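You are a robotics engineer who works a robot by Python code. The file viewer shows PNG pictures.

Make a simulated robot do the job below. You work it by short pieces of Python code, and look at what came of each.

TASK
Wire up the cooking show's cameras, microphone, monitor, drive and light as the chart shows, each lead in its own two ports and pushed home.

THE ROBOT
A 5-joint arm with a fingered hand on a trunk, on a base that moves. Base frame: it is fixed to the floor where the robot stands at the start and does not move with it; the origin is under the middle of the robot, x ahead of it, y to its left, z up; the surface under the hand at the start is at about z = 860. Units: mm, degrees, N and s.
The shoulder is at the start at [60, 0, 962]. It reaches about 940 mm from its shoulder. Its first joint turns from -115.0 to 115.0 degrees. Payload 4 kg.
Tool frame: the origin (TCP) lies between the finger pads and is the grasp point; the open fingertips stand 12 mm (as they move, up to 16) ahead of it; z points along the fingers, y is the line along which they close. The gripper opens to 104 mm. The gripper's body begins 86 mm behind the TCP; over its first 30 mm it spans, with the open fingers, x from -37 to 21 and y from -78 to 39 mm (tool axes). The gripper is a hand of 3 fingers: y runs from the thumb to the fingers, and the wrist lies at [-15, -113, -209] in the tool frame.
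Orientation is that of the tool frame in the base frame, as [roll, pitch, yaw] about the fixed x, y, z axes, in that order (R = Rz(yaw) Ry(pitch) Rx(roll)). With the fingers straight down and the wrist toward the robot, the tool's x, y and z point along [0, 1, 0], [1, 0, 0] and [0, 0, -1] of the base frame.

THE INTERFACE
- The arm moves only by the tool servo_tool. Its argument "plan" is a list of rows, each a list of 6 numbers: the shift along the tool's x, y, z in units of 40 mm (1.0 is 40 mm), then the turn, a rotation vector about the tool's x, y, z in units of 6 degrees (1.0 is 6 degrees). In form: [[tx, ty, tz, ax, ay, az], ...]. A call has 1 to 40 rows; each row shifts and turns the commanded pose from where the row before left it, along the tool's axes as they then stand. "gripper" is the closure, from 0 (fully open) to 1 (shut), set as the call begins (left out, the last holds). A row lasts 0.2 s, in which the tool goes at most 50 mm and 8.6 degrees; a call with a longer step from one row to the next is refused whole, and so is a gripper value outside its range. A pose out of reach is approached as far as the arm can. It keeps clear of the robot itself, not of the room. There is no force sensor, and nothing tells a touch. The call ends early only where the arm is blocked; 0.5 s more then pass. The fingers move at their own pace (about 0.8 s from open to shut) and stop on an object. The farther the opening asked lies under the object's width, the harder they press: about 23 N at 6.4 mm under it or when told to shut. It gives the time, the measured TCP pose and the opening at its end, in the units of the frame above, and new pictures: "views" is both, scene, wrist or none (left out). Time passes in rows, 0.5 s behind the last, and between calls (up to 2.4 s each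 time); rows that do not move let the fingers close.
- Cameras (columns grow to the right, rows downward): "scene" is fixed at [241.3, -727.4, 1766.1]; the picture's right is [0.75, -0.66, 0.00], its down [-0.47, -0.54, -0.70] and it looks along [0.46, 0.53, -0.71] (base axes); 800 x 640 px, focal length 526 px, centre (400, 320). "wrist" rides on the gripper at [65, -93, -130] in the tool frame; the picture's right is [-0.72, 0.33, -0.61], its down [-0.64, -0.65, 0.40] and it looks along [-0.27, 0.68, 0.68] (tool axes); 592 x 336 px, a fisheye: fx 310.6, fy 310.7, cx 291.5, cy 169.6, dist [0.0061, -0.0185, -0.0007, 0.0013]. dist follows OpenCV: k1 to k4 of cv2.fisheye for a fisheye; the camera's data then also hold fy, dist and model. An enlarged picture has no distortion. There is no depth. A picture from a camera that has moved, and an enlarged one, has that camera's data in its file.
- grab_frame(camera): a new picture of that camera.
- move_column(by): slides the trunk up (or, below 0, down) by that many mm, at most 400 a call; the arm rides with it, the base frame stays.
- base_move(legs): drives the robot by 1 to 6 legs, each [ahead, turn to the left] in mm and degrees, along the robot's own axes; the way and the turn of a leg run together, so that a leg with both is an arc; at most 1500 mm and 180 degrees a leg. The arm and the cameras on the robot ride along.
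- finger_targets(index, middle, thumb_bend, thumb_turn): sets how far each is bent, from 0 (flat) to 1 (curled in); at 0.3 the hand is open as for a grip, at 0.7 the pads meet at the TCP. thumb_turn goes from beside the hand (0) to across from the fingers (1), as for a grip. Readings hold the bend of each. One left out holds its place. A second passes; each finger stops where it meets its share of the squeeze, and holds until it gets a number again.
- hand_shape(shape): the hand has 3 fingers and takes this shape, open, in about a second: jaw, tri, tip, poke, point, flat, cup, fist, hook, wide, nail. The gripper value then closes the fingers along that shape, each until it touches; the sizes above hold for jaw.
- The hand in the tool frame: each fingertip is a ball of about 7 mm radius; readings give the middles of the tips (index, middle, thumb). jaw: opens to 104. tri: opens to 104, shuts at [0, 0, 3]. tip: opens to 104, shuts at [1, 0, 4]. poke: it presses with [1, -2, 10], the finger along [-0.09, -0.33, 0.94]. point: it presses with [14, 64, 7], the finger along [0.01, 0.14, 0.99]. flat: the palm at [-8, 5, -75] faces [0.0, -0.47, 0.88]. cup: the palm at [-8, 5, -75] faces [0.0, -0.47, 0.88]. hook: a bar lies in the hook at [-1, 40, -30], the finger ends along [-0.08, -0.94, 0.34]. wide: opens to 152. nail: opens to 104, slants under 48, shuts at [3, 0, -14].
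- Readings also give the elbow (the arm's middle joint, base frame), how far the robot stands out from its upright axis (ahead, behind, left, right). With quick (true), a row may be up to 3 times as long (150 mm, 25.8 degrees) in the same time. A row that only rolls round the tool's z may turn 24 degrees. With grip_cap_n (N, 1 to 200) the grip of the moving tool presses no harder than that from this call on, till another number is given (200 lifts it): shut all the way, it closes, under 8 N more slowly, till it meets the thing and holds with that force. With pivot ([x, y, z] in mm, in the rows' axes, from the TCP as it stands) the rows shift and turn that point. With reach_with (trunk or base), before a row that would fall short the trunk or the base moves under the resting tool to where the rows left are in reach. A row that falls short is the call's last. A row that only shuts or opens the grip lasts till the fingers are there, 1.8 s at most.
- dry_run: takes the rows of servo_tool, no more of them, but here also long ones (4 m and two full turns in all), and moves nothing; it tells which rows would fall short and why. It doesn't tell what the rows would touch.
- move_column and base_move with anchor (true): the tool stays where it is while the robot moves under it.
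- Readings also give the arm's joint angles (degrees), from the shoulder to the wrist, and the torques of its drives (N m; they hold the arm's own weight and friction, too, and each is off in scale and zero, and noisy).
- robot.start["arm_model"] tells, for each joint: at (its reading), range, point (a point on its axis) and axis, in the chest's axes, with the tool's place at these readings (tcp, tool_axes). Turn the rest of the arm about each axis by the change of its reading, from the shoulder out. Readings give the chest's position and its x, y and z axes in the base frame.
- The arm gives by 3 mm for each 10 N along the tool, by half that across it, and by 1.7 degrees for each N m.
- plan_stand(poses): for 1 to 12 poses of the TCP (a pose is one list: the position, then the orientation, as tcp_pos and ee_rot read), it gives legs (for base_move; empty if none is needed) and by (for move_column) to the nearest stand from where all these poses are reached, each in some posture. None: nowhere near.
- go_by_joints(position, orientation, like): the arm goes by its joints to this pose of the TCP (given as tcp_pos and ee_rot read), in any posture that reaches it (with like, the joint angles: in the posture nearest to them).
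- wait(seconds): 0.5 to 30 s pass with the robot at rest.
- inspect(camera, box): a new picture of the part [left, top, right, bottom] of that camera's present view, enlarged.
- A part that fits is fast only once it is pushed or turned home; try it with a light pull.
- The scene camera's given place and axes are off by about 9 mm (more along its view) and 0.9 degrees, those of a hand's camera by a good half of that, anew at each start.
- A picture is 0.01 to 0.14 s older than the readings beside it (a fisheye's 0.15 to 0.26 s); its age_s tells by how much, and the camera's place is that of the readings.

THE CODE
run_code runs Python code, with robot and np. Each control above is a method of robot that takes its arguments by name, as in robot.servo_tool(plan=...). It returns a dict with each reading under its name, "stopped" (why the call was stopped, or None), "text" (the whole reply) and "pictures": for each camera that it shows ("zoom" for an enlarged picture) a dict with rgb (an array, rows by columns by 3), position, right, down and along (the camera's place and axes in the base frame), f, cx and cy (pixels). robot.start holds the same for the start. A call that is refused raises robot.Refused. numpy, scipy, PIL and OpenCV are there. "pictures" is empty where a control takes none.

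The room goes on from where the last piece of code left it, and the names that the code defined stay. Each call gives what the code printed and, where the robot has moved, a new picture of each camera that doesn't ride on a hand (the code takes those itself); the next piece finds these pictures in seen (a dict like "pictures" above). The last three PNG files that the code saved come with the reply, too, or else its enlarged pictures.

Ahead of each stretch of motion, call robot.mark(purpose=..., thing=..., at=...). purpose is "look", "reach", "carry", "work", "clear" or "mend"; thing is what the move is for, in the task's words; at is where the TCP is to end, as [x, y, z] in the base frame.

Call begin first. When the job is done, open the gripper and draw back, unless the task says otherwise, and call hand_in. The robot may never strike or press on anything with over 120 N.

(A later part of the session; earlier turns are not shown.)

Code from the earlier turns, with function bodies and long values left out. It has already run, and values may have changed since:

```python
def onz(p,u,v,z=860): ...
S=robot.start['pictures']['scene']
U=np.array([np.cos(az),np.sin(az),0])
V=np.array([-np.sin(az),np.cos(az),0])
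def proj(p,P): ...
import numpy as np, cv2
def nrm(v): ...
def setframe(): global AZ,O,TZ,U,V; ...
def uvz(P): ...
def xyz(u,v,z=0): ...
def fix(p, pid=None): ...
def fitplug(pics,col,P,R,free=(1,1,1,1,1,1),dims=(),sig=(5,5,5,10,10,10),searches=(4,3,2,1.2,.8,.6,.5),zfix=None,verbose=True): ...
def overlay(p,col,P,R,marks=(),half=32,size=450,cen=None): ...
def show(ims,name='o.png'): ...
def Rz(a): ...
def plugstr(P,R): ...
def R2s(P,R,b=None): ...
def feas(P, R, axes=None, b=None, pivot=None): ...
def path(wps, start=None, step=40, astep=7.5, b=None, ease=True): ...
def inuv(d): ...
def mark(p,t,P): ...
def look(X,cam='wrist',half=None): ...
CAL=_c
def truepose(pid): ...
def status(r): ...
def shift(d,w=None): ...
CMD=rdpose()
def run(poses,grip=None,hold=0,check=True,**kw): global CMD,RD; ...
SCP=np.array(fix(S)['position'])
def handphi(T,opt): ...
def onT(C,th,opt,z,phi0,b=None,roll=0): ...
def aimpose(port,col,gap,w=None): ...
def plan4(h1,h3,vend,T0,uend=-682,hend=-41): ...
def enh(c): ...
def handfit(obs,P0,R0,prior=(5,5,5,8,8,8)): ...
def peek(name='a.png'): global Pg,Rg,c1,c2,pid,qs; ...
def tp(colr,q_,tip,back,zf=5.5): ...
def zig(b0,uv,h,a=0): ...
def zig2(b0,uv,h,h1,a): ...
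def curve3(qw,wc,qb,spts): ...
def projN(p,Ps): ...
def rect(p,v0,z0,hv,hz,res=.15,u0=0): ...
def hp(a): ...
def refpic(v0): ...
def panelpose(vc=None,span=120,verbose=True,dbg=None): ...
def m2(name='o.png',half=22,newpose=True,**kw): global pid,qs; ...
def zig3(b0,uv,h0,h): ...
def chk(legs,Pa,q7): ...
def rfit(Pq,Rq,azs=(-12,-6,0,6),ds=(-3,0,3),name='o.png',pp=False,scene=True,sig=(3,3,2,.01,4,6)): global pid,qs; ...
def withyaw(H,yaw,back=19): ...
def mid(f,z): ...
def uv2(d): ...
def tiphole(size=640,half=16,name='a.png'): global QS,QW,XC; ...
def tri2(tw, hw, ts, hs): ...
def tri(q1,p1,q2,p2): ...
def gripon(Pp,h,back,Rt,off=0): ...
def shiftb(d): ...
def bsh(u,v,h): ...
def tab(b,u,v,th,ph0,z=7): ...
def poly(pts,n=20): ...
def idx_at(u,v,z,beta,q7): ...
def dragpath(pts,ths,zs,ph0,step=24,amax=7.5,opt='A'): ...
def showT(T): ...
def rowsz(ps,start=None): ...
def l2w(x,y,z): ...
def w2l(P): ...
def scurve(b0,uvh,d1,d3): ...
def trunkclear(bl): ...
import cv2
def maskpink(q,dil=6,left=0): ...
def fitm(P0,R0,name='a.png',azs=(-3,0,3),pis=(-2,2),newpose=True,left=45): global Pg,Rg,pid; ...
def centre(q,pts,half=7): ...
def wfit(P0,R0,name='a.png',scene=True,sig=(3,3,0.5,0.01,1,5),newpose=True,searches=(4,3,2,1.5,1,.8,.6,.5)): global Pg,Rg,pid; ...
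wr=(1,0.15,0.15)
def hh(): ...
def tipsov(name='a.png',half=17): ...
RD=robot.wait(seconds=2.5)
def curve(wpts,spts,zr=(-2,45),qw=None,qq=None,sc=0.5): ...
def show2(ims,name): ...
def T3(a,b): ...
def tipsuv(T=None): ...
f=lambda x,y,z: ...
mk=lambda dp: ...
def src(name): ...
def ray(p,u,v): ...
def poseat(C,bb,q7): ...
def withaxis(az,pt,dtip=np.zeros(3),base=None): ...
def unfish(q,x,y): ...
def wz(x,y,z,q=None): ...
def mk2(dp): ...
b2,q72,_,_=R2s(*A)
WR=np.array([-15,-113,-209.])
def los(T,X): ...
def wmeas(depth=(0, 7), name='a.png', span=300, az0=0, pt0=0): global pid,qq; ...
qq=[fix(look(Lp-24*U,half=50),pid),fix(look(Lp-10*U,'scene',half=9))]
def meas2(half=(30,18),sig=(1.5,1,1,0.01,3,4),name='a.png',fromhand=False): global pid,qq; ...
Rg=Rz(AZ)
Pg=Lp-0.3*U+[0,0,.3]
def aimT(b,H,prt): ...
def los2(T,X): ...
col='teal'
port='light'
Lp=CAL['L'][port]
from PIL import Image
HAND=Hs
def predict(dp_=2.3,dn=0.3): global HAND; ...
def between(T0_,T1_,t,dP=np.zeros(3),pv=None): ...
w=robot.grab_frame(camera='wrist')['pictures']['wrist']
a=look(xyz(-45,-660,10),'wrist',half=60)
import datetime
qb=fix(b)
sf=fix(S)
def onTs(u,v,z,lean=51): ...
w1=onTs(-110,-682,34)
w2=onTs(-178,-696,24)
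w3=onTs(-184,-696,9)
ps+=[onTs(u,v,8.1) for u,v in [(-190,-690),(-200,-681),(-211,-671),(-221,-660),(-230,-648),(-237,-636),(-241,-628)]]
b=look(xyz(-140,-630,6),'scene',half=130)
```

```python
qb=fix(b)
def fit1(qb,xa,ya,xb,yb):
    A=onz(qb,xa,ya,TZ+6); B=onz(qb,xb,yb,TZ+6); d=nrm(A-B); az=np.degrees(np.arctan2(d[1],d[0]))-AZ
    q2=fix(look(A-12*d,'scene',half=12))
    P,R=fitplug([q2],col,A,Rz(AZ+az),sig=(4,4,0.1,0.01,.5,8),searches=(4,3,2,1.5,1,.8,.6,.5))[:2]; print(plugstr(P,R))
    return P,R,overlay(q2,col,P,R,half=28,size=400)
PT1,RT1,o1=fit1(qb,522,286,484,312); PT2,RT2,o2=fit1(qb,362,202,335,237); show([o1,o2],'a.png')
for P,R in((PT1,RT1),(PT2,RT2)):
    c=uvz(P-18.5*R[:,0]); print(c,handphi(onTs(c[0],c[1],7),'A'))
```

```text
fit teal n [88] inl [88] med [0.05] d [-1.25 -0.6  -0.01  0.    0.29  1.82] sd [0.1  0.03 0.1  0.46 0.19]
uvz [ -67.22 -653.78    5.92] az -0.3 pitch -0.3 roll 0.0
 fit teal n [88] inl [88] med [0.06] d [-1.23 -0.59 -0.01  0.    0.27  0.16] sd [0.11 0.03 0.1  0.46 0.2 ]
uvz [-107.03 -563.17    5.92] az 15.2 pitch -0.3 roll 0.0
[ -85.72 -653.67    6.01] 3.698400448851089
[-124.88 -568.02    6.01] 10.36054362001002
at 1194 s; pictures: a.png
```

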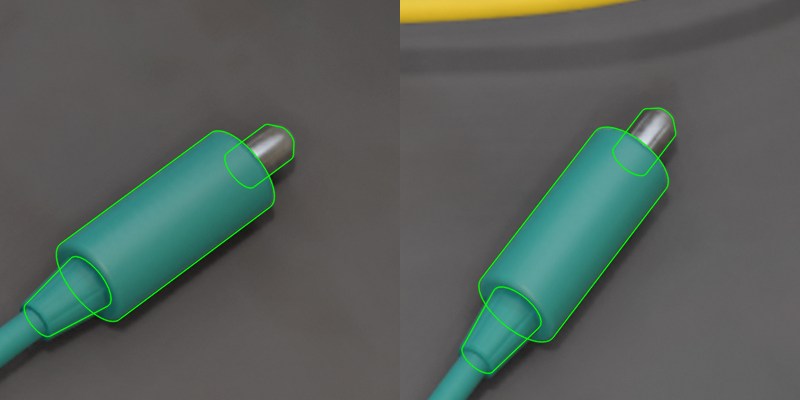

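```python
c=uvz(PT1-18*RT1[:,0]); cu,cv=c[0],c[1]+3.5
ps=path([onTs(-234,-630,27),onTs(cu-8,cv-1,30),onTs(cu,cv,16)],step=36)+[onTs(cu,cv,9.5),onTs(cu,cv,6.8)]
print(rowsz(ps))
mark('reach','teal lead, plug for the light',ps[-1][0])
run(ps,grip=.80)
run([],grip=.935,hold=4,grip_cap_n=8)
pid=panelpose(vc=-640,span=300)
wfit(PT1+3*V,Rz(AZ+1),sig=(3,3,0.5,0.01,1,5),newpose=False); print('hh',hh())
```

```text
(array([0.5, 2.4, 2.4, 2.3, 2.2, 1.9, 0.2, 0. , 0. ]), array([15.2, 29. , 30.4, 30.4, 30.4, 28.2,  9.1,  6.5,  2.7]))
t 1196.6 tcp uvz [ -89.56 -649.86    9.18] err [-0.34  0.08  1.09] [ 0.09  0.05 -0.19] late [-1.2   0.14 -0.26] w 19.0 
t 1197.9 tcp uvz [ -90.15 -648.06    9.21] err [-0.93  1.88  1.12] [ 0.19 -0.06  0.01] late [-1.44  0.89 -1.52] w 9.4 
 panel pose 385 5 patches, dp [ 0.74 -2.65  0.9 ] [ 0.   -0.01 -0.  ] rms 0.11 | ports: pose 385 2 ports, dp [-0.24 -3.11  0.12 -0.2   0.03 -0.03] max res 6.6
 fit teal n [46, 36] inl [43, 36] med [0.1, 0.04] d [-1.89  1.34 -0.19  0.   -0.09  1.03] sd [0.11 0.05 0.09 0.44 0.23]
uvz [ -69.14 -649.2     5.75] az 2.0 pitch 0.1 roll -0.0  in hand: lean 51.0 yaw -1.8 [-9.4  0.1 18.6]
 tips (back, y, above axis) [[18.0, 11.3, 0.4], [17.8, -11.3, 4.2]]
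 tips apart 22.6 [0.18, -13.34, 1.49, -2.72, 0.05, 0.05, -0.03]
hh 1.7129429780309389
at 1198 s; pictures: scene, a.png
```

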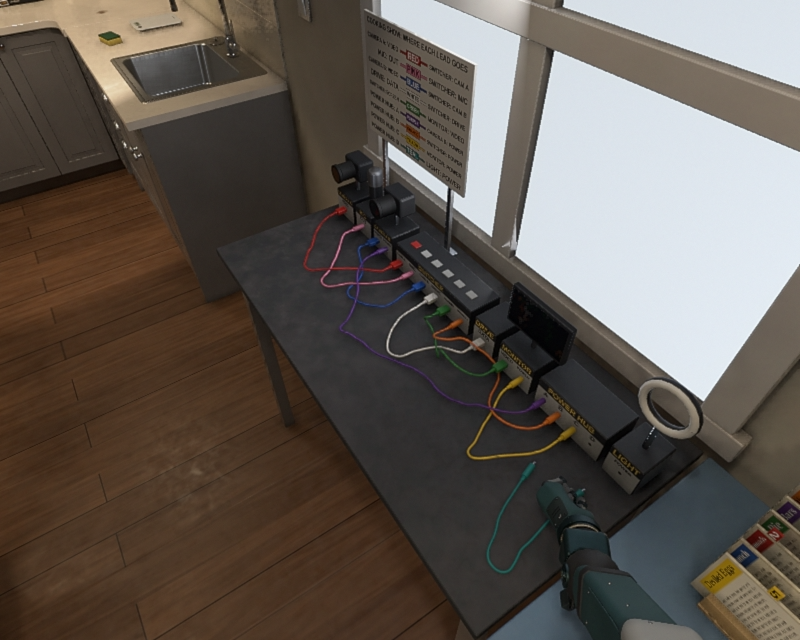

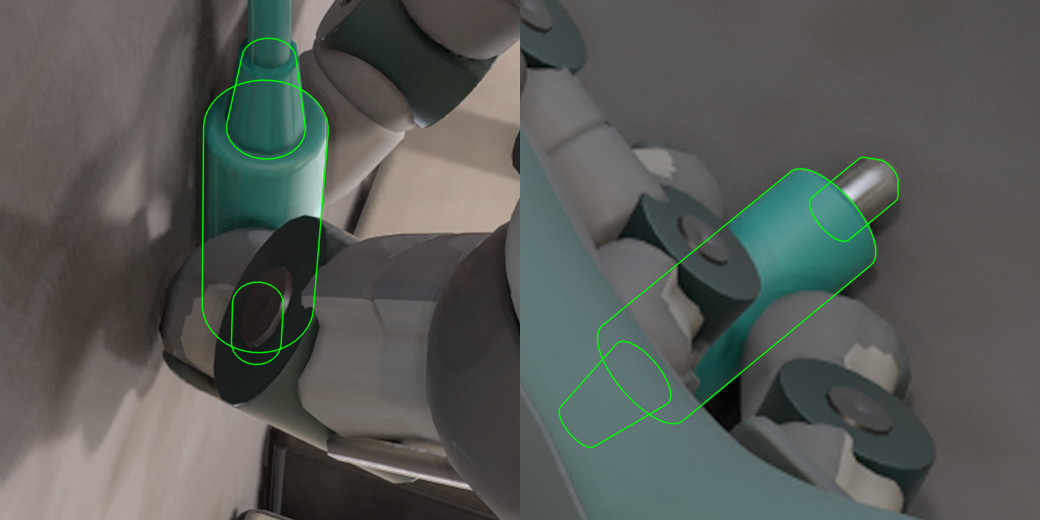

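```python
H0=HAND; predict(2.3,0.45)
TA=aimpose(port,col,2.0,wr); TA=feas(TA[0]+uv2(np.array([0,0,-0.55])),TA[1],axes=[U],pivot=HAND[0])
print(uvz(TA[0]),R2s(*TA),los2(TA,Lp))
def curve(T0_,T1_,fr):
    # fr: list of (fraction of turn, fraction u, fraction v, fraction z)
    C0_=T0_[0]+T0_[1]@HAND[0]; C1_=T1_[0]+T1_[1]@HAND[0]; d=inuv(C1_-C0_); out=[]
    for t,fu,fv,fz in fr: out.append(between(T0_,T1_,t,uv2(np.array([(fu-t)*d[0],(fv-t)*d[1],(fz-t)*d[2]]))))
    return out
ps=curve(CMD,TA,[(.03,.02,.03,.17),(.2,.14,.25,.5),(.5,.35,.58,.8),(.8,.6,.86,.96),(.97,.82,.98,1),(1,.95,1,1),(1,1,1,1)])
print(rowsz(ps))
mark('carry','teal lead, plug to the light',TA[0])
run(ps,hold=1)
meas2(fromhand=True,sig=(2,1.5,1.5,0.01,3,3))
```

```text
aim uvz [ -10.98 -667.4    31.28] az -0.3 pitch 0.1 roll -6.1 561
[ -31.17 -667.56   35.66] (np.float64(54.065608210483624), np.float64(-67.23417347627834), np.float64(-8.063034332246141e-06), np.float64(35.263782303946925)) [49. 69.]
(array([0.2, 1.1, 2. , 2. , 1.2, 0.4, 0.2]), array([ 4.7, 12. , 15.9, 16. , 13. ,  7.5,  2.9]))
t 1199.6 tcp uvz [ -32.13 -666.93   34.05] err [-0.96  0.63 -1.62] [ 0.09  0.03 -0.1 ] late [-2.19  1.71 -0.99] w 8.8 
 panel pose 386 18 patches, dp [-0.78 -1.71  1.76] [ 0.01 -0.03  0.13] rms 0.11 | ports: pose 386 0 ports, dp [0. 0. 0. 0. 0. 0.] max res 0.0
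 fit teal n [47, 22] inl [47, 17] med [0.07, 0.11] d [ 1.63 -0.36 -0.04  0.   -1.88 -3.93] sd [0.18 0.13 0.12 0.48 0.51]
uvz [ -11.15 -669.8    31.47] az -4.0 pitch 2.4 roll -5.9  in hand: lean 46.8 yaw -5.8 [-11.   -1.3  19.3]
 tips (back, y, above axis) [[20.3, 12.7, 1.0], [17.7, -10.2, 4.0]]
TIP [-2.2  -2.98  0.55] hh 2.36 [-0.27, -16.24, 1.26, -4.95, 0.03, -0.56, -0.09]
at 1200 s; pictures: scene, a.png
```

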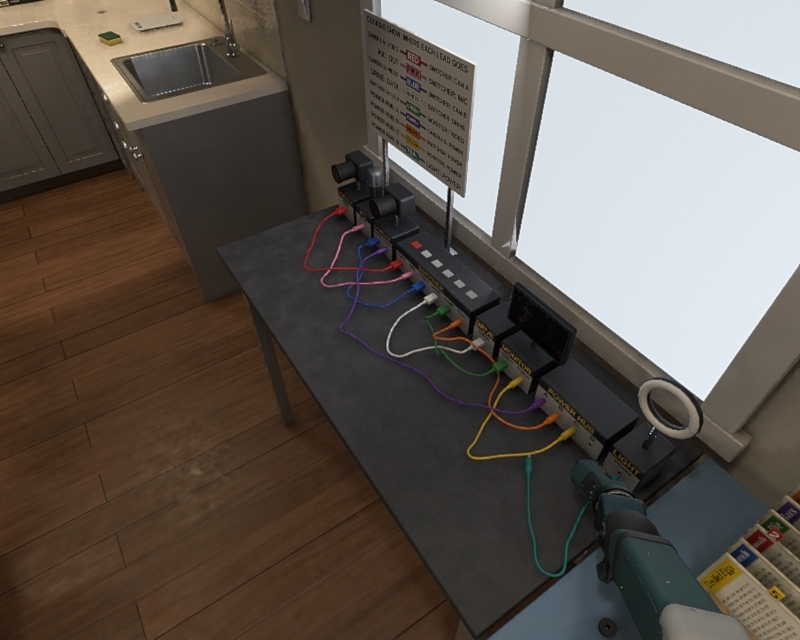

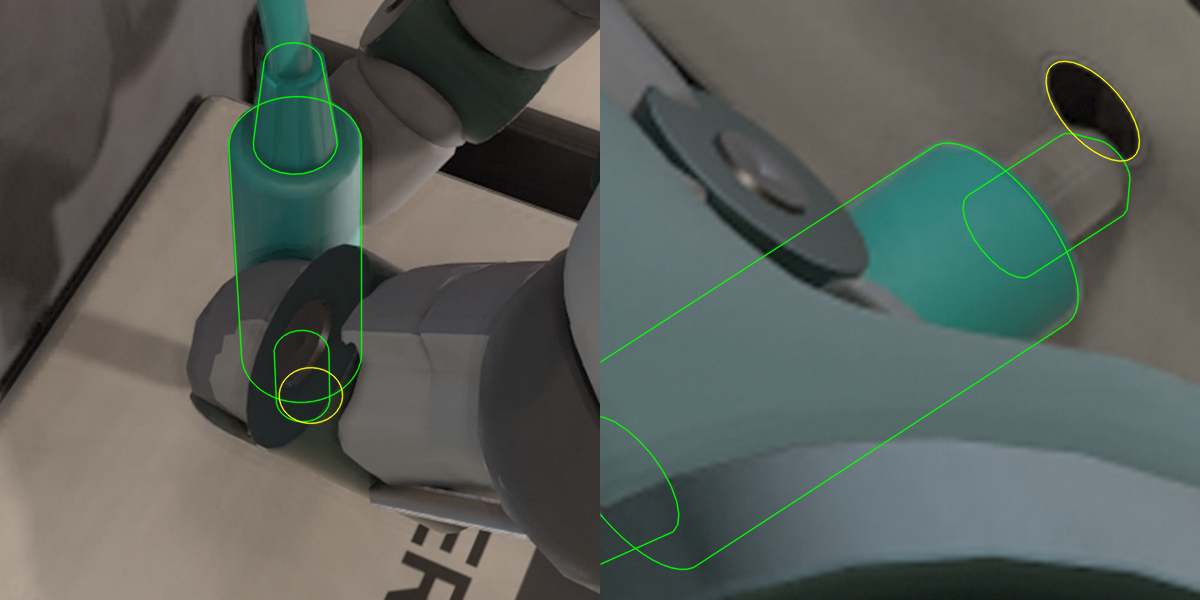

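```python
HAND=H0; predict(3.5,0.6); Hp=HAND
for k in range(2):
    HAND=Hp; meas2(fromhand=True,sig=(2,1.5,1.5,0.01,2,.3),name='a%d.png'%k)
sq=qq[1]; im=sq['rgb'].astype(float); c=proj(sq,Lp-5*U).astype(int); s_=sq['f']/((Lp-sq['position'])@sq['along']); h=int(11*s_)
cr=im[max(0,c[1]-h):c[1]+h,max(0,c[0]-h):c[0]+h]; g=cv2.GaussianBlur(cr,(0,0),1.5); lo,hi=np.percentile(g.mean(2),[25,97]); g=np.clip((g-lo)/(hi-lo),0,1)*255
Image.fromarray(g.astype(np.uint8)).resize((660,660),Image.BICUBIC).save('c.png'); print(s_,h,c,cr.shape)
```

```text
panel pose 387 18 patches, dp [-0.78 -1.71  1.76] [ 0.01 -0.03  0.13] rms 0.11 | ports: pose 387 0 ports, dp [0. 0. 0. 0. 0. 0.] max res 0.0
 fit teal n [37, 23] inl [32, 21] med [0.15, 0.09] d [ 1.28 -1.29  0.47  0.   -0.08 -0.11] sd [0.18 0.12 0.13 0.56 0.29]
uvz [ -11.43 -669.7    31.76] az -0.2 pitch 1.4 roll -6.0  in hand: lean 47.4 yaw -1.9 [-11.   -1.2  18.9]
 tips (back, y, above axis) [[19.3, 12.6, 0.5], [18.2, -10.3, 3.5]]
TIP [-2.45 -2.29  0.69] hh 1.84 [-0.27, -16.24, 1.26, -4.95, 0.03, -0.56, -0.09]
 panel pose 388 18 patches, dp [-0.78 -1.71  1.76] [ 0.01 -0.03  0.13] rms 0.11 | ports: pose 388 1 ports, dp [-1.77  1.22 -4.29 -0.07  0.05  0.05] max res 0.2
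 fit teal n [38, 23] inl [33, 21] med [0.16, 0.1] d [ 1.28 -1.27  0.47  0.   -0.02 -0.12] sd [0.18 0.12 0.13 0.56 0.29]
uvz [ -11.44 -669.68   31.74] az -0.2 pitch 1.4 roll -6.0  in hand: lean 47.5 yaw -2.0 [-11.   -1.2  18.9]
 tips (back, y, above axis) [[19.3, 12.6, 0.5], [18.2, -10.3, 3.5]]
TIP [-2.46 -2.28  0.66] hh 1.83 [-0.27, -16.24, 1.26, -4.95, 0.03, -0.56, -0.09]
8.917736255618527 98 [444 305] (196, 196, 3)
at 1200 s; pictures: a0.png, a1.png, c.png
```

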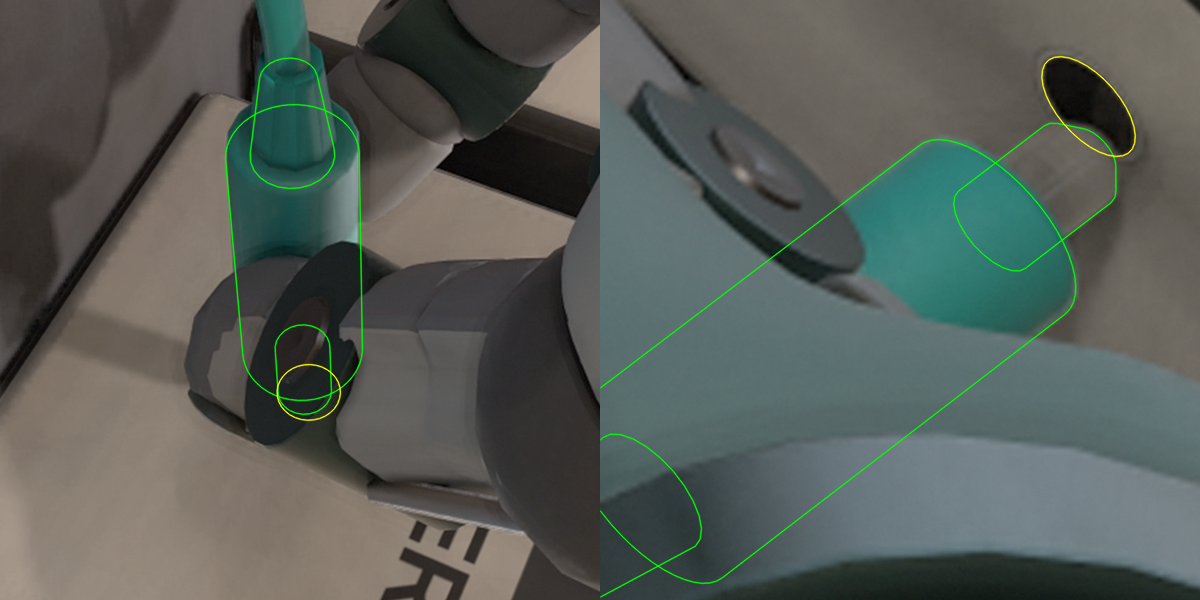

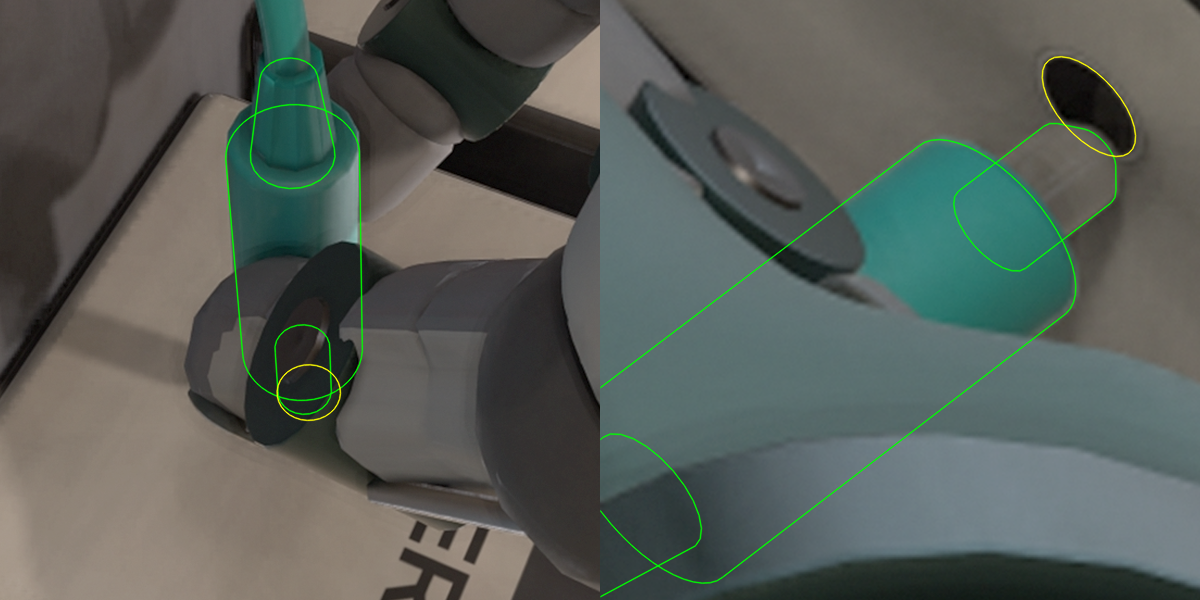

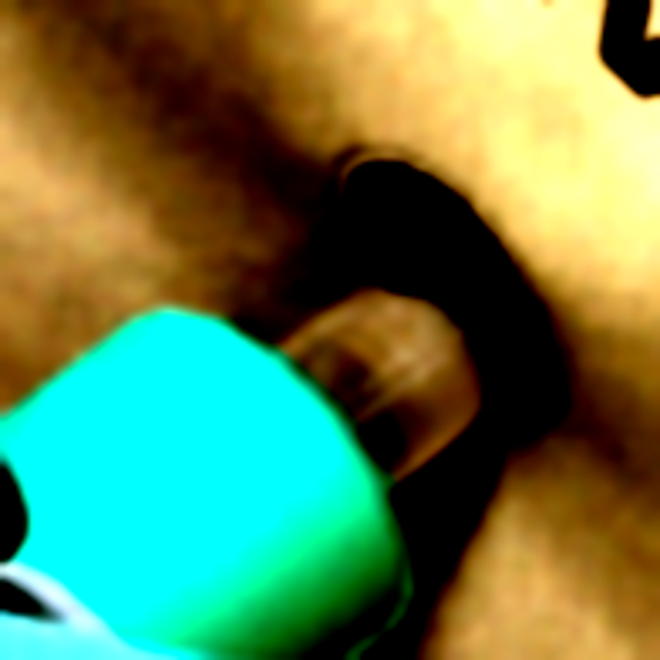

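```python
Hk=HAND; Pk,Rk=Pg.copy(),Rg.copy()
ps=[shift(uv2(np.array([0.5,2.4,-0.45])))]
run(ps,hold=1)
Pg=Pk+uv2(np.array([0.7,2.1,-0.6]))
meas2(sig=(1.5,1.5,1.5,0.01,2,.8))
```

```text
t 1200.2 tcp uvz [ -29.71 -663.33   33.48] err [ 0.96  1.84 -1.74] [-0.05 -0.03 -0.  ] late [-0.46  1.16 -1.36] w 8.8 
 panel pose 389 0 patches, dp [0. 0. 0.] [0. 0. 0.] rms 0.00 | ports: pose 389 1 ports, dp [-0.95  0.29 -3.44 -0.06  0.04  0.02] max res 0.2
 fit teal n [22, 22] inl [15, 20] med [0.09, 0.07] d [ 2.76  1.84 -3.77  0.   -0.3  -0.06] sd [0.25 0.2  0.23 0.89 0.66]
uvz [  -7.88 -666.16   27.35] az -0.3 pitch 1.7 roll -6.0  in hand: lean 47.2 yaw -2.0 [-12.7  -3.3  19.1]
 tips (back, y, above axis) [[20.7, 14.7, -0.5], [19.6, -8.2, 2.5]]
TIP [ 1.1   1.24 -3.69] hh 0.81 [-0.26, -16.35, 1.36, -4.88, 0.07, -0.54, -0.09]
at 1200 s; pictures: scene, a.png
```

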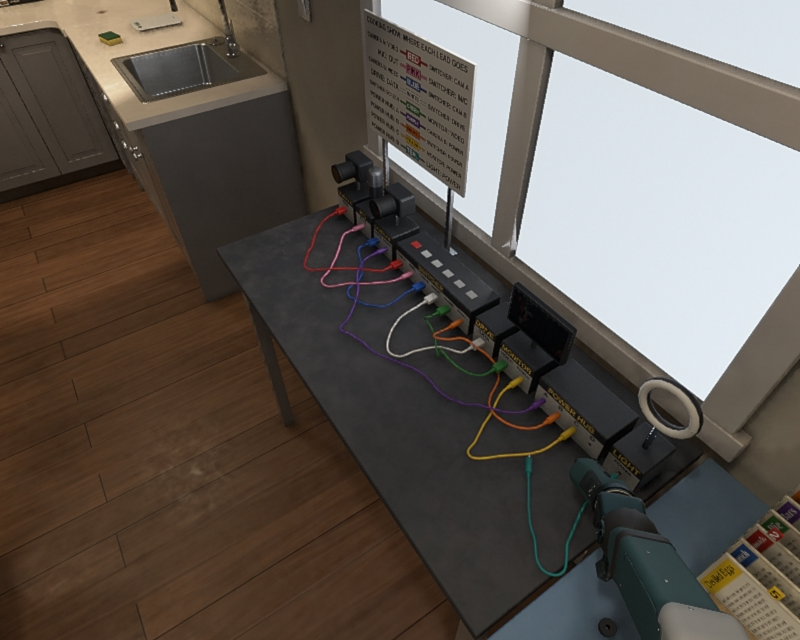

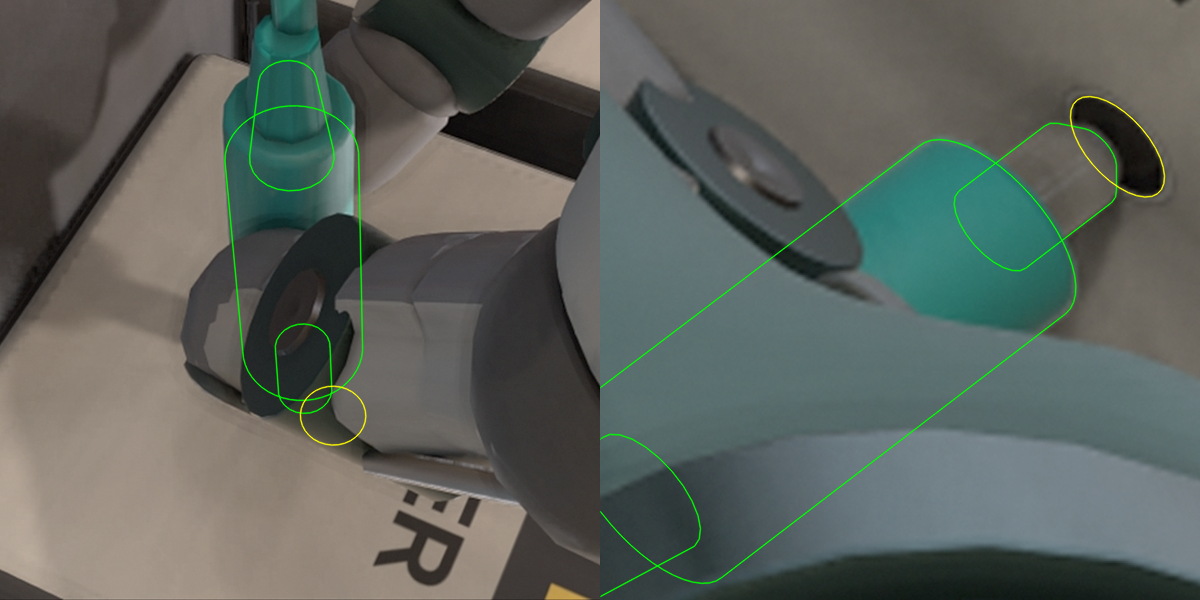

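```python
s_=src('panelpose')
s_=s_[s_.index('def panelpose'):]
s_=s_.replace("CAL['dp'][p_]=np.zeros(6)\n","x0=np.r_[CMD[0]+uv2(np.array([-.8,-.5,.5]))-np.array(RD['tcp_pos']),0,0,0]; CAL['dp'][p_]=x0\n",1)
s_=s_.replace("return np.r_[r,x/np.array","return np.r_[r,(x-x0*.6)/np.array").replace("least_squares(fr,np.zeros(6)","least_squares(fr,x0.copy()").replace("if len(obs_)<2: CAL['dp'][p_]=dq","if len(obs_)<2: CAL['dp'][p_]=x0")
panelpose_old=panelpose
exec(s_)
Pg=Pk+uv2(np.array([1.6,2.1,-0.6])); Rg=Rk
meas2(sig=(1.5,1.5,1.5,0.01,2,.8))
print(inuv(nrm(Lp-SCP)), 'true err',inuv(truepose(pid)[0]-CMD[0]))
```

```text
panel pose 390 0 patches, dp [-1.33 -0.71  0.53] [0. 0. 0.] rms 0.00 | ports: pose 390 1 ports, dp [-0.93  0.27 -3.39 -0.06  0.04  0.02] max res 0.2
 fit teal n [30, 22] inl [19, 18] med [0.09, 0.06] d [-0.39  0.82 -0.04  0.    0.27 -0.41] sd [0.19 0.18 0.16 0.67 0.67]
uvz [ -10.22 -666.89   30.95] az -0.7 pitch 1.1 roll -5.9  in hand: lean 47.8 yaw -2.3 [-11.5  -2.6  18.7]
 tips (back, y, above axis) [[19.7, 14.0, -0.1], [18.5, -8.9, 2.9]]
TIP [-1.23  0.45 -0.17] hh 1.23 [-0.26, -16.35, 1.36, -4.88, 0.07, -0.54, -0.09]
[ 0.54  0.15 -0.83] true err [-1.26  0.66 -0.86]
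at 1200 s; pictures: a.png
```

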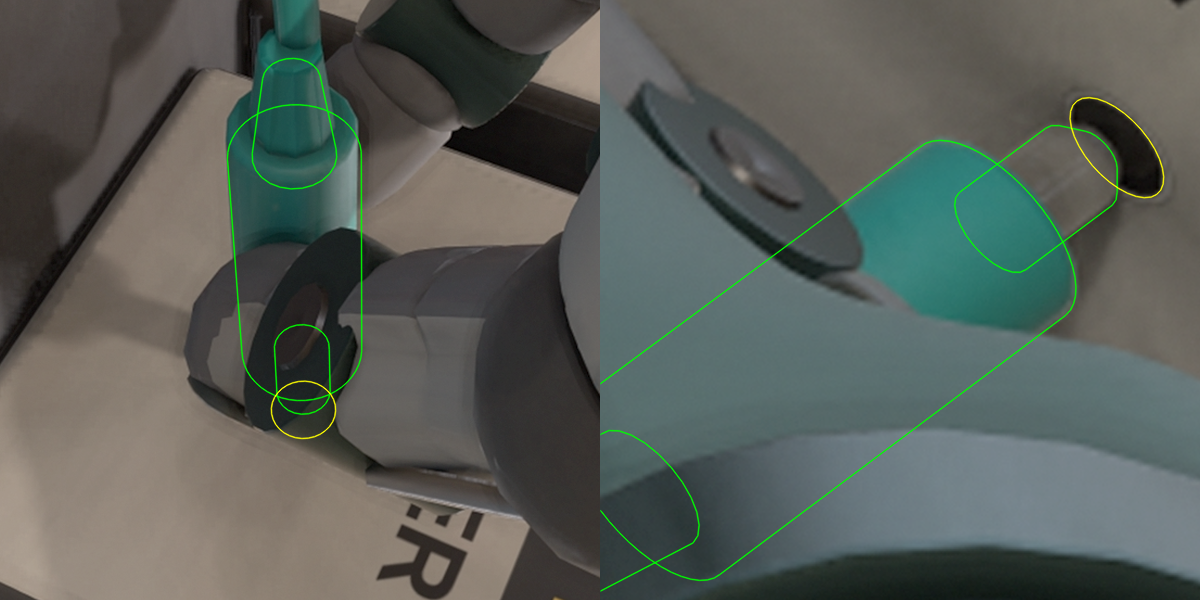

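```python
print(src('truepose'),src('status'),src('fix'))
s_=src('panelpose'); s_=s_[s_.index('def panelpose'):]
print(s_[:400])
```

```text
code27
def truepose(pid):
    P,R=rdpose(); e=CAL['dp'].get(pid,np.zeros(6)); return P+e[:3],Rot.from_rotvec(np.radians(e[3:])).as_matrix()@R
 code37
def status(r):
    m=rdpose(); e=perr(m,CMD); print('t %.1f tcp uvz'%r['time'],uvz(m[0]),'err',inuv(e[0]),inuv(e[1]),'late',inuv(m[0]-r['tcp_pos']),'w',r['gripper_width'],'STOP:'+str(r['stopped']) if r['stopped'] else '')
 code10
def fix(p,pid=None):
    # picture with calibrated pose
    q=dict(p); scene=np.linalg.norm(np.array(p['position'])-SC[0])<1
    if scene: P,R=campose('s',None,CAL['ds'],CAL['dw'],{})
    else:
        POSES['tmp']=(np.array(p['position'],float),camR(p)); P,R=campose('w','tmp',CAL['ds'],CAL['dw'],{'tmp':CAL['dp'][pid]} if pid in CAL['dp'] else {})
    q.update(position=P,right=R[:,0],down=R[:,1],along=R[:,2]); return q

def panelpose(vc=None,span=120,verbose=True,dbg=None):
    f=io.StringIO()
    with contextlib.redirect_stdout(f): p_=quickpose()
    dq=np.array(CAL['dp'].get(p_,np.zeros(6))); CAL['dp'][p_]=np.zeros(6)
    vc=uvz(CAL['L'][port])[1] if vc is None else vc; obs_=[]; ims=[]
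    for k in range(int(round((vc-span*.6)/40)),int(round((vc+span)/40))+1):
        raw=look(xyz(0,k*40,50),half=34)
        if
at 1200 s; pictures: none, as the robot has not moved
```

```python
s_=src('panelpose'); s_=s_[s_.index('def panelpose'):]
s_=s_.replace("CAL['dp'][p_]=np.zeros(6)\n","x0=np.r_[CMD[0]+uv2(np.array([-.8,-.5,.5]))-rdpose()[0],0,0,0]; CAL['dp'][p_]=x0\n",1)
s_=s_.replace("return np.r_[r,x/np.array","return np.r_[r,(x-x0*.6)/np.array").replace("least_squares(fr,np.zeros(6)","least_squares(fr,x0.copy()").replace("if len(obs_)<2: CAL['dp'][p_]=dq","if len(obs_)<2: CAL['dp'][p_]=x0")
exec(s_)
Pg=Pk+uv2(np.array([1.2,2.6,-0.6])); Rg=Rk
meas2(sig=(1.5,1.5,1.5,0.01,2,.8))
print('true err',inuv(truepose(pid)[0]-CMD[0]))
```

```text
panel pose 391 2 patches, dp [-0.21 -4.48  2.07] [-0. -0. -0.] rms 0.04 | ports: pose 391 0 ports, dp [0. 0. 0. 0. 0. 0.] max res 0.0
 fit teal n [39, 22] inl [38, 19] med [0.04, 0.06] d [ 0.62  0.59 -0.95  0.    0.83 -0.27] sd [0.14 0.16 0.08 0.46 0.69]
uvz [  -9.59 -666.69   29.94] az -0.6 pitch 0.6 roll -5.9  in hand: lean 48.3 yaw -2.2 [-9.3  1.1 18.9]
 tips (back, y, above axis) [[18.2, 10.3, 1.5], [17.1, -12.6, 4.5]]
TIP [-0.61  0.66 -1.26] hh 2.86 [-0.26, -16.35, 1.36, -4.88, 0.07, -0.54, -0.09]
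true err [ 0.75 -2.64  0.33]
at 1200 s; pictures: a.png
```

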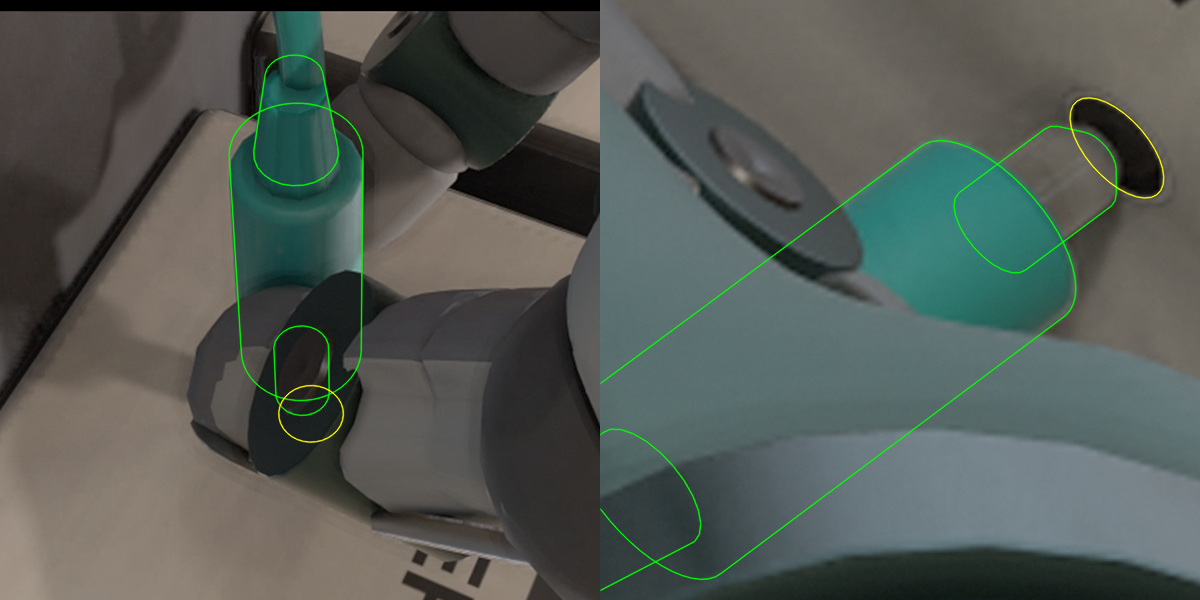

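```python
RD=robot.wait(seconds=0.5); status(RD)
Pg=Pk+uv2(np.array([1.2,2.6,-0.8])); Rg=Rk
meas2(sig=(1.5,1.5,1.5,0.01,2,1.5))
print('true err',inuv(truepose(pid)[0]-CMD[0]))
```

```text
t 1200.7 tcp uvz [ -29.81 -663.42   33.5 ] err [ 0.86  1.76 -1.72] [-0.04 -0.03  0.  ] late [-0.38  1.2  -1.34] w 8.8 
 panel pose 392 4 patches, dp [ 0.08 -2.48  1.94] [-0.   -0.01  0.  ] rms 0.11 | ports: pose 392 1 ports, dp [-0.93  0.24 -3.51 -0.06  0.04  0.02] max res 0.2
 fit teal n [48, 23] inl [35, 21] med [0.09, 0.07] d [-0.03  0.05  0.41  0.    1.19  1.23] sd [0.15 0.12 0.11 0.44 0.42]
uvz [ -10.27 -666.71   31.  ] az 0.8 pitch 0.1 roll -6.0  in hand: lean 48.7 yaw -0.7 [-9.4 -0.9 17.6]
 tips (back, y, above axis) [[17.1, 12.3, 0.5], [16.5, -10.6, 3.4]]
TIP [-1.29  0.87 -0.29] hh 1.77 [-0.31, -16.87, 1.33, -4.57, 0.06, -0.61, -0.1]
true err [ 0.94 -0.73  0.22]
at 1201 s; pictures: scene, a.png
```

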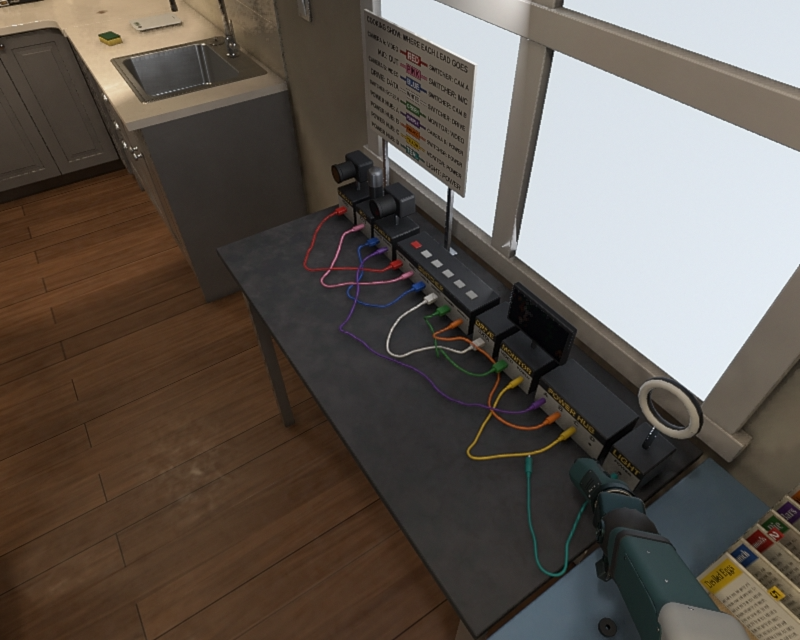

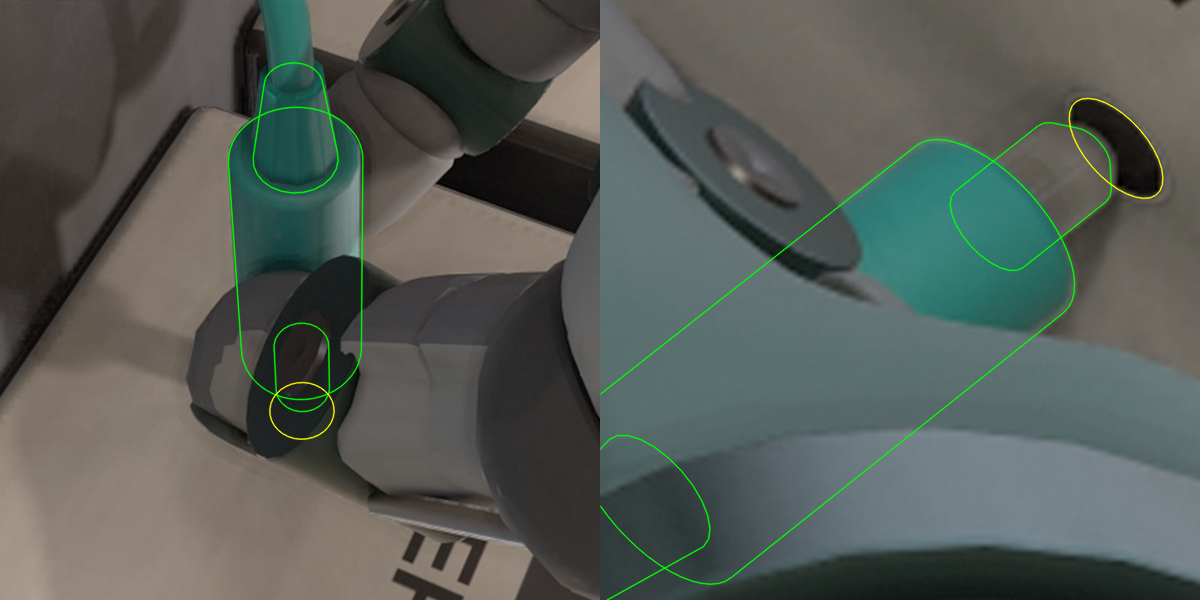

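```python
s2=s_.replace("def panelpose(vc=None,span=120,verbose=True,dbg=None):","def panelpose1(vc=None,span=120,verbose=True,dbg=None,xi=None):")
s2=s2.replace("CAL['dp'][p_]=x0\n","CAL['dp'][p_]=x0 if xi is None else xi\n",1).replace("    return p_","    return p_,len(obs_)")
exec(s2)
def panelpose(vc=None,span=120,verbose=True,dbg=None):
    best=panelpose1(vc,span,verbose,dbg)
    if best[1]<12:
        for xi in (np.array(CAL['dp'][best[0]]),np.zeros(6)):
            r=panelpose1(vc,span,verbose,dbg,xi=xi)
            if r[1]>best[1]: best=r
            if best[1]>=12: break
    return best[0]
meas2(sig=(1.5,1.5,1.5,0.01,2,1.5))
print('true err',inuv(truepose(pid)[0]-CMD[0]))
```

```text
panel pose 393 4 patches, dp [ 0.08 -2.48  1.94] [-0.   -0.01  0.  ] rms 0.11 | ports: pose 393 1 ports, dp [-0.94  0.28 -3.45 -0.06  0.04  0.02] max res 0.2
 panel pose 394 19 patches, dp [ 0.31 -2.38  1.95] [-0.05 -0.01  0.01] rms 0.11 | ports: pose 394 1 ports, dp [-0.93  0.25 -3.46 -0.06  0.04  0.02] max res 0.2
 fit teal n [48, 24] inl [34, 23] med [0.09, 0.1] d [-0.07 -0.09  0.1   0.    0.23  0.49] sd [0.16 0.12 0.11 0.45 0.43]
uvz [ -10.34 -666.67   31.04] az 1.3 pitch -0.2 roll -6.0  in hand: lean 48.9 yaw -0.2 [-9.2 -0.9 17.4]
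 tips (back, y, above axis) [[16.6, 12.3, 0.4], [16.3, -10.6, 3.4]]
TIP [-1.36  0.98 -0.3 ] hh 1.68 [-0.31, -16.87, 1.33, -4.57, 0.06, -0.61, -0.1]
true err [ 1.17 -0.63  0.23]
at 1201 s; pictures: a.png
```

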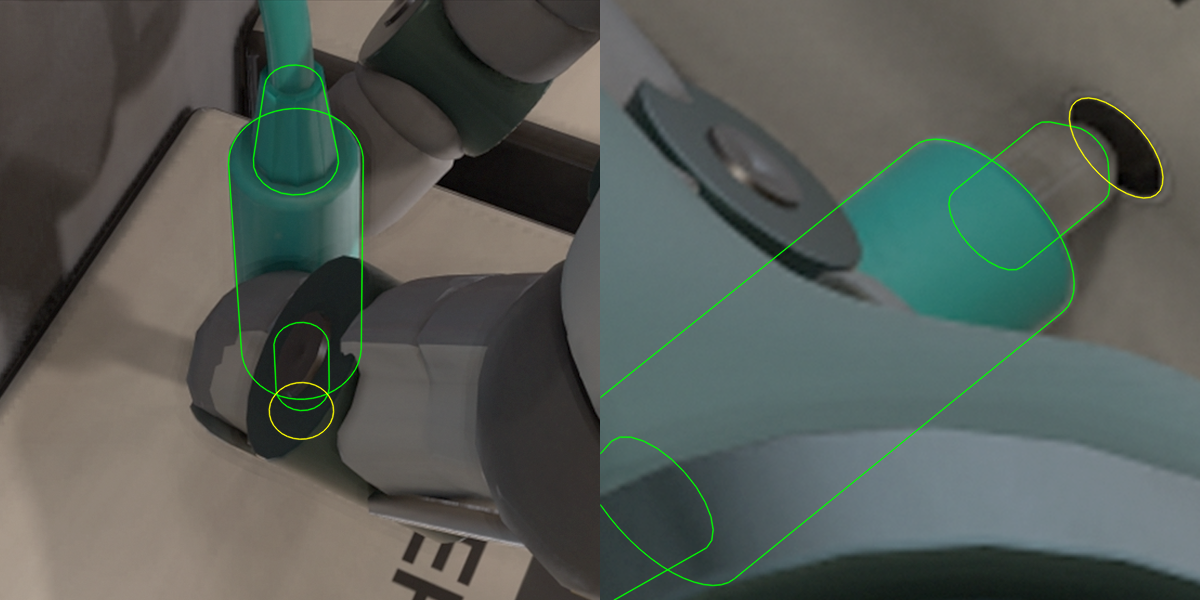

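```python
Pk,Rk=Pg.copy(),Rg.copy()
run([shift(uv2(np.array([1.2,-1.8,0.3])))])
Pg=Pk+uv2(np.array([0.4,-0.7,0.2]))
meas2(sig=(1.5,1.5,1.5,0.01,2,1.0))
print('true err',inuv(truepose(pid)[0]-CMD[0]))
```

```text
t 1201.1 tcp uvz [ -30.5  -665.56   33.86] err [-1.03  1.39 -1.65] [ 0.17 -0.07  0.03] late [-2.07  0.33 -1.58] w 8.8 
 panel pose 395 19 patches, dp [ 1.16 -1.09  1.38] [-0.01 -0.01 -0.03] rms 0.10 | ports: pose 395 1 ports, dp [-1.95  1.3  -4.9  -0.08  0.06  0.05] max res 0.3
 fit teal n [45, 22] inl [36, 20] med [0.16, 0.1] d [ 0.   -0.67 -0.1   0.   -1.51 -2.19] sd [0.21 0.15 0.12 0.53 0.54]
uvz [  -9.93 -668.57   31.66] az -0.7 pitch 1.5 roll -5.9  in hand: lean 47.4 yaw -2.4 [-9.9 -2.1 17.1]
 tips (back, y, above axis) [[17.4, 13.5, 0.1], [16.1, -9.4, 3.1]]
TIP [-0.95 -1.25  0.59] hh 1.43 [-0.27, -16.25, 1.25, -4.87, 0.07, -0.57, -0.12]
true err [ 0.13  0.31 -0.28]
at 1201 s; pictures: scene, a.png
```

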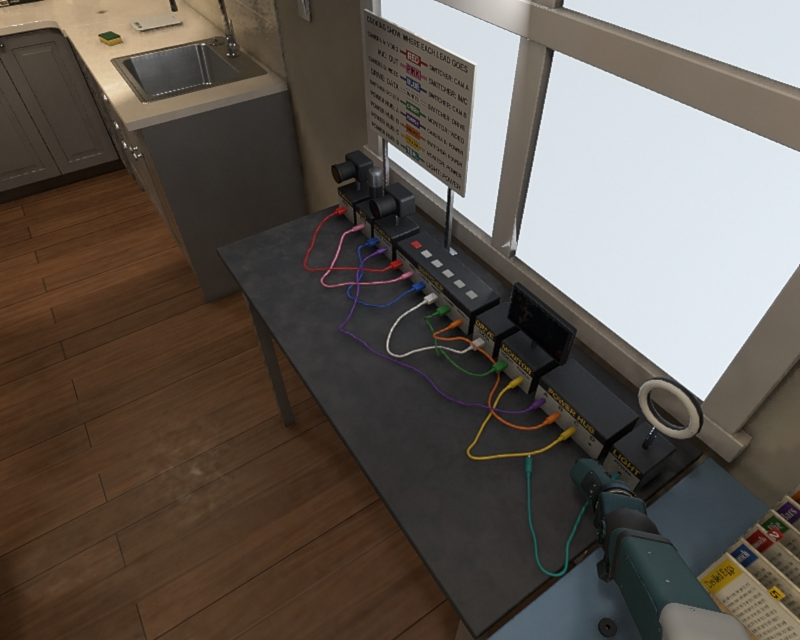

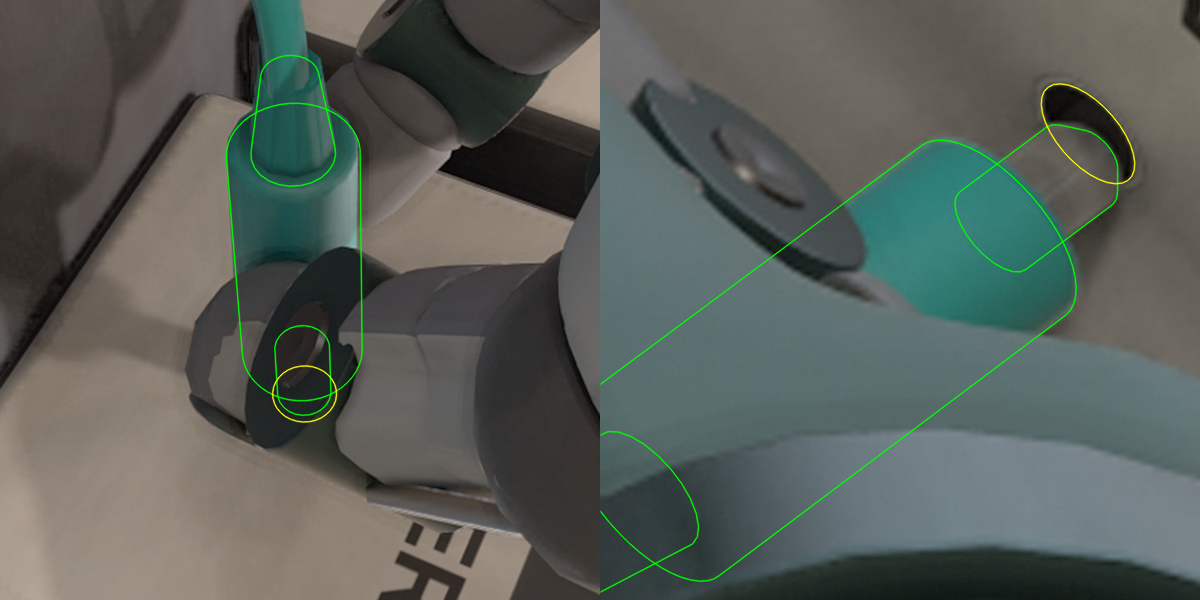

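```python
Pk,Rk=Pg.copy(),Rg.copy()
ps=[shift(uv2(np.array(d))) for d in [(0.0,1.1,-0.3),(0.5,1.15,-0.3),(2.4,1.25,-0.3),(4.5,1.7,-0.3)]]
run(ps)
Pg=Pk+uv2(np.array([3.0,1.2,-0.4]))
meas2(sig=(2,1.5,1.5,0.01,4,3))
```

```text
t 1202.4 tcp uvz [ -24.43 -665.34   34.73] err [ 0.54 -0.11 -0.47] [ 0.03  0.18 -0.12] late [-0.43 -0.22 -1.6 ] w 8.7 
 panel pose 396 20 patches, dp [-0.58 -1.04  1.13] [-0.11  0.   -0.01] rms 0.65 | ports: pose 396 1 ports, dp [ 1.   -3.17 -1.13 -0.    0.01 -0.02] max res 0.1
 fit teal n [53, 6] inl [50, 5] med [0.08, 0.14] d [-0.94 -0.95 -1.95  0.   -8.74 -3.06] sd [0.26 0.14 0.1  0.7  0.76]
uvz [  -8.1  -669.06   31.74] az -2.9 pitch 10.5 roll -5.6  in hand: lean 38.4 yaw -5.4 [-7.8 -2.6 15.6]
 tips (back, y, above axis) [[15.8, 9.3, 4.3], [15.9, -5.9, 5.3]]
TIP [ 0.72 -2.06  2.08] hh 4.21 [-0.28, -16.11, 1.2, -4.65, 0.07, -0.56, -0.09]
at 1202 s; pictures: scene, a.png
```

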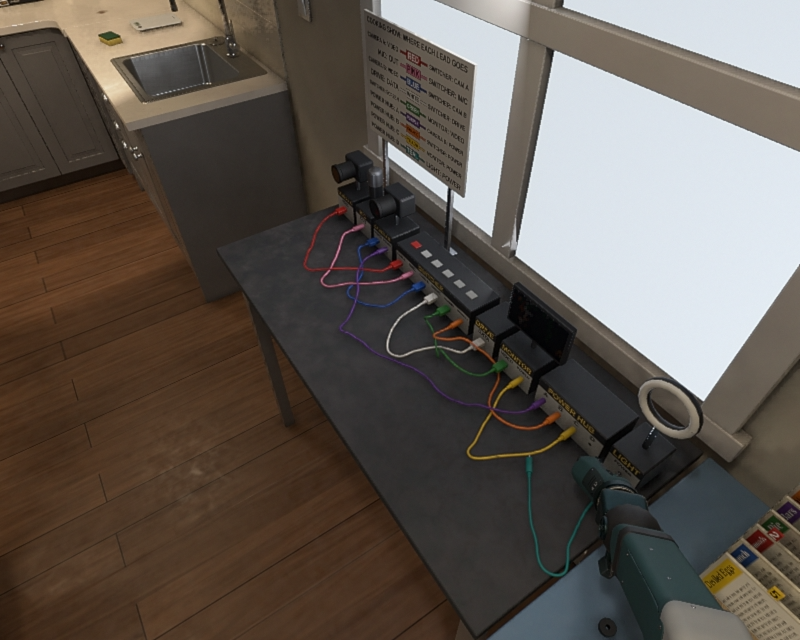

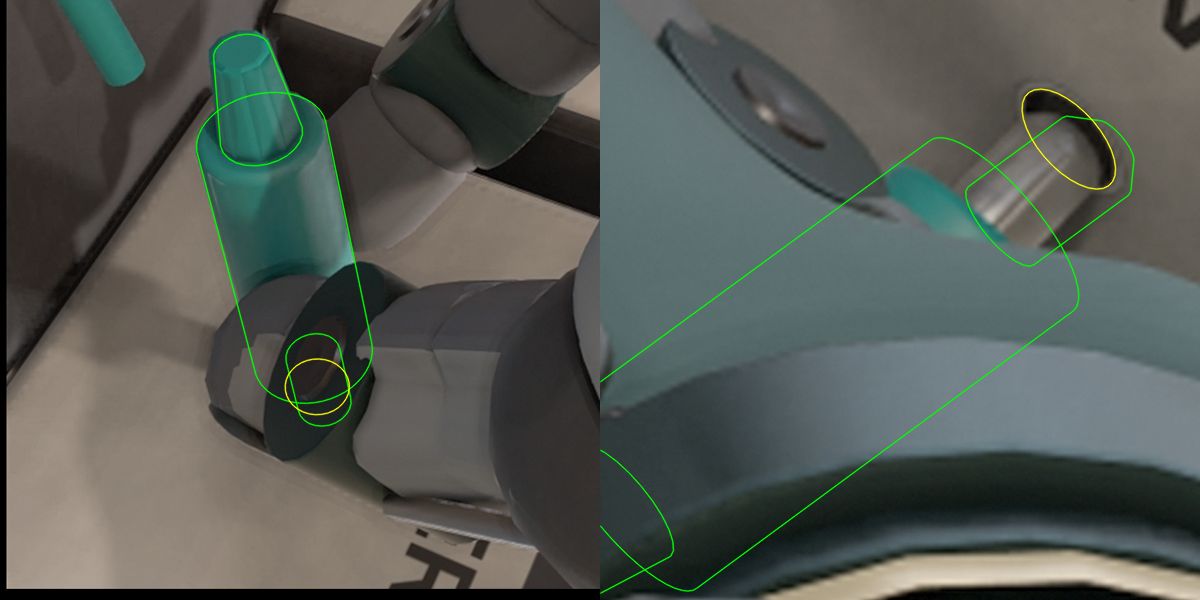

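```python
RD=robot.wait(seconds=0.6); status(RD)
w=robot.grab_frame(camera='wrist')['pictures']['wrist']
Image.fromarray(w['rgb']).resize((1184,672),Image.BICUBIC).save('a.png')
b=look(xyz(-110,-630,6),'scene',half=110); Image.fromarray(b['rgb']).save('b.png')
```

```text
t 1203.0 tcp uvz [ -24.65 -665.36   34.48] err [ 0.31 -0.13 -0.72] [ 0.01  0.19 -0.11] late [-0.46 -0.21 -1.56] w 6.9 
at 1203 s; pictures: scene, a.png, b.png
```

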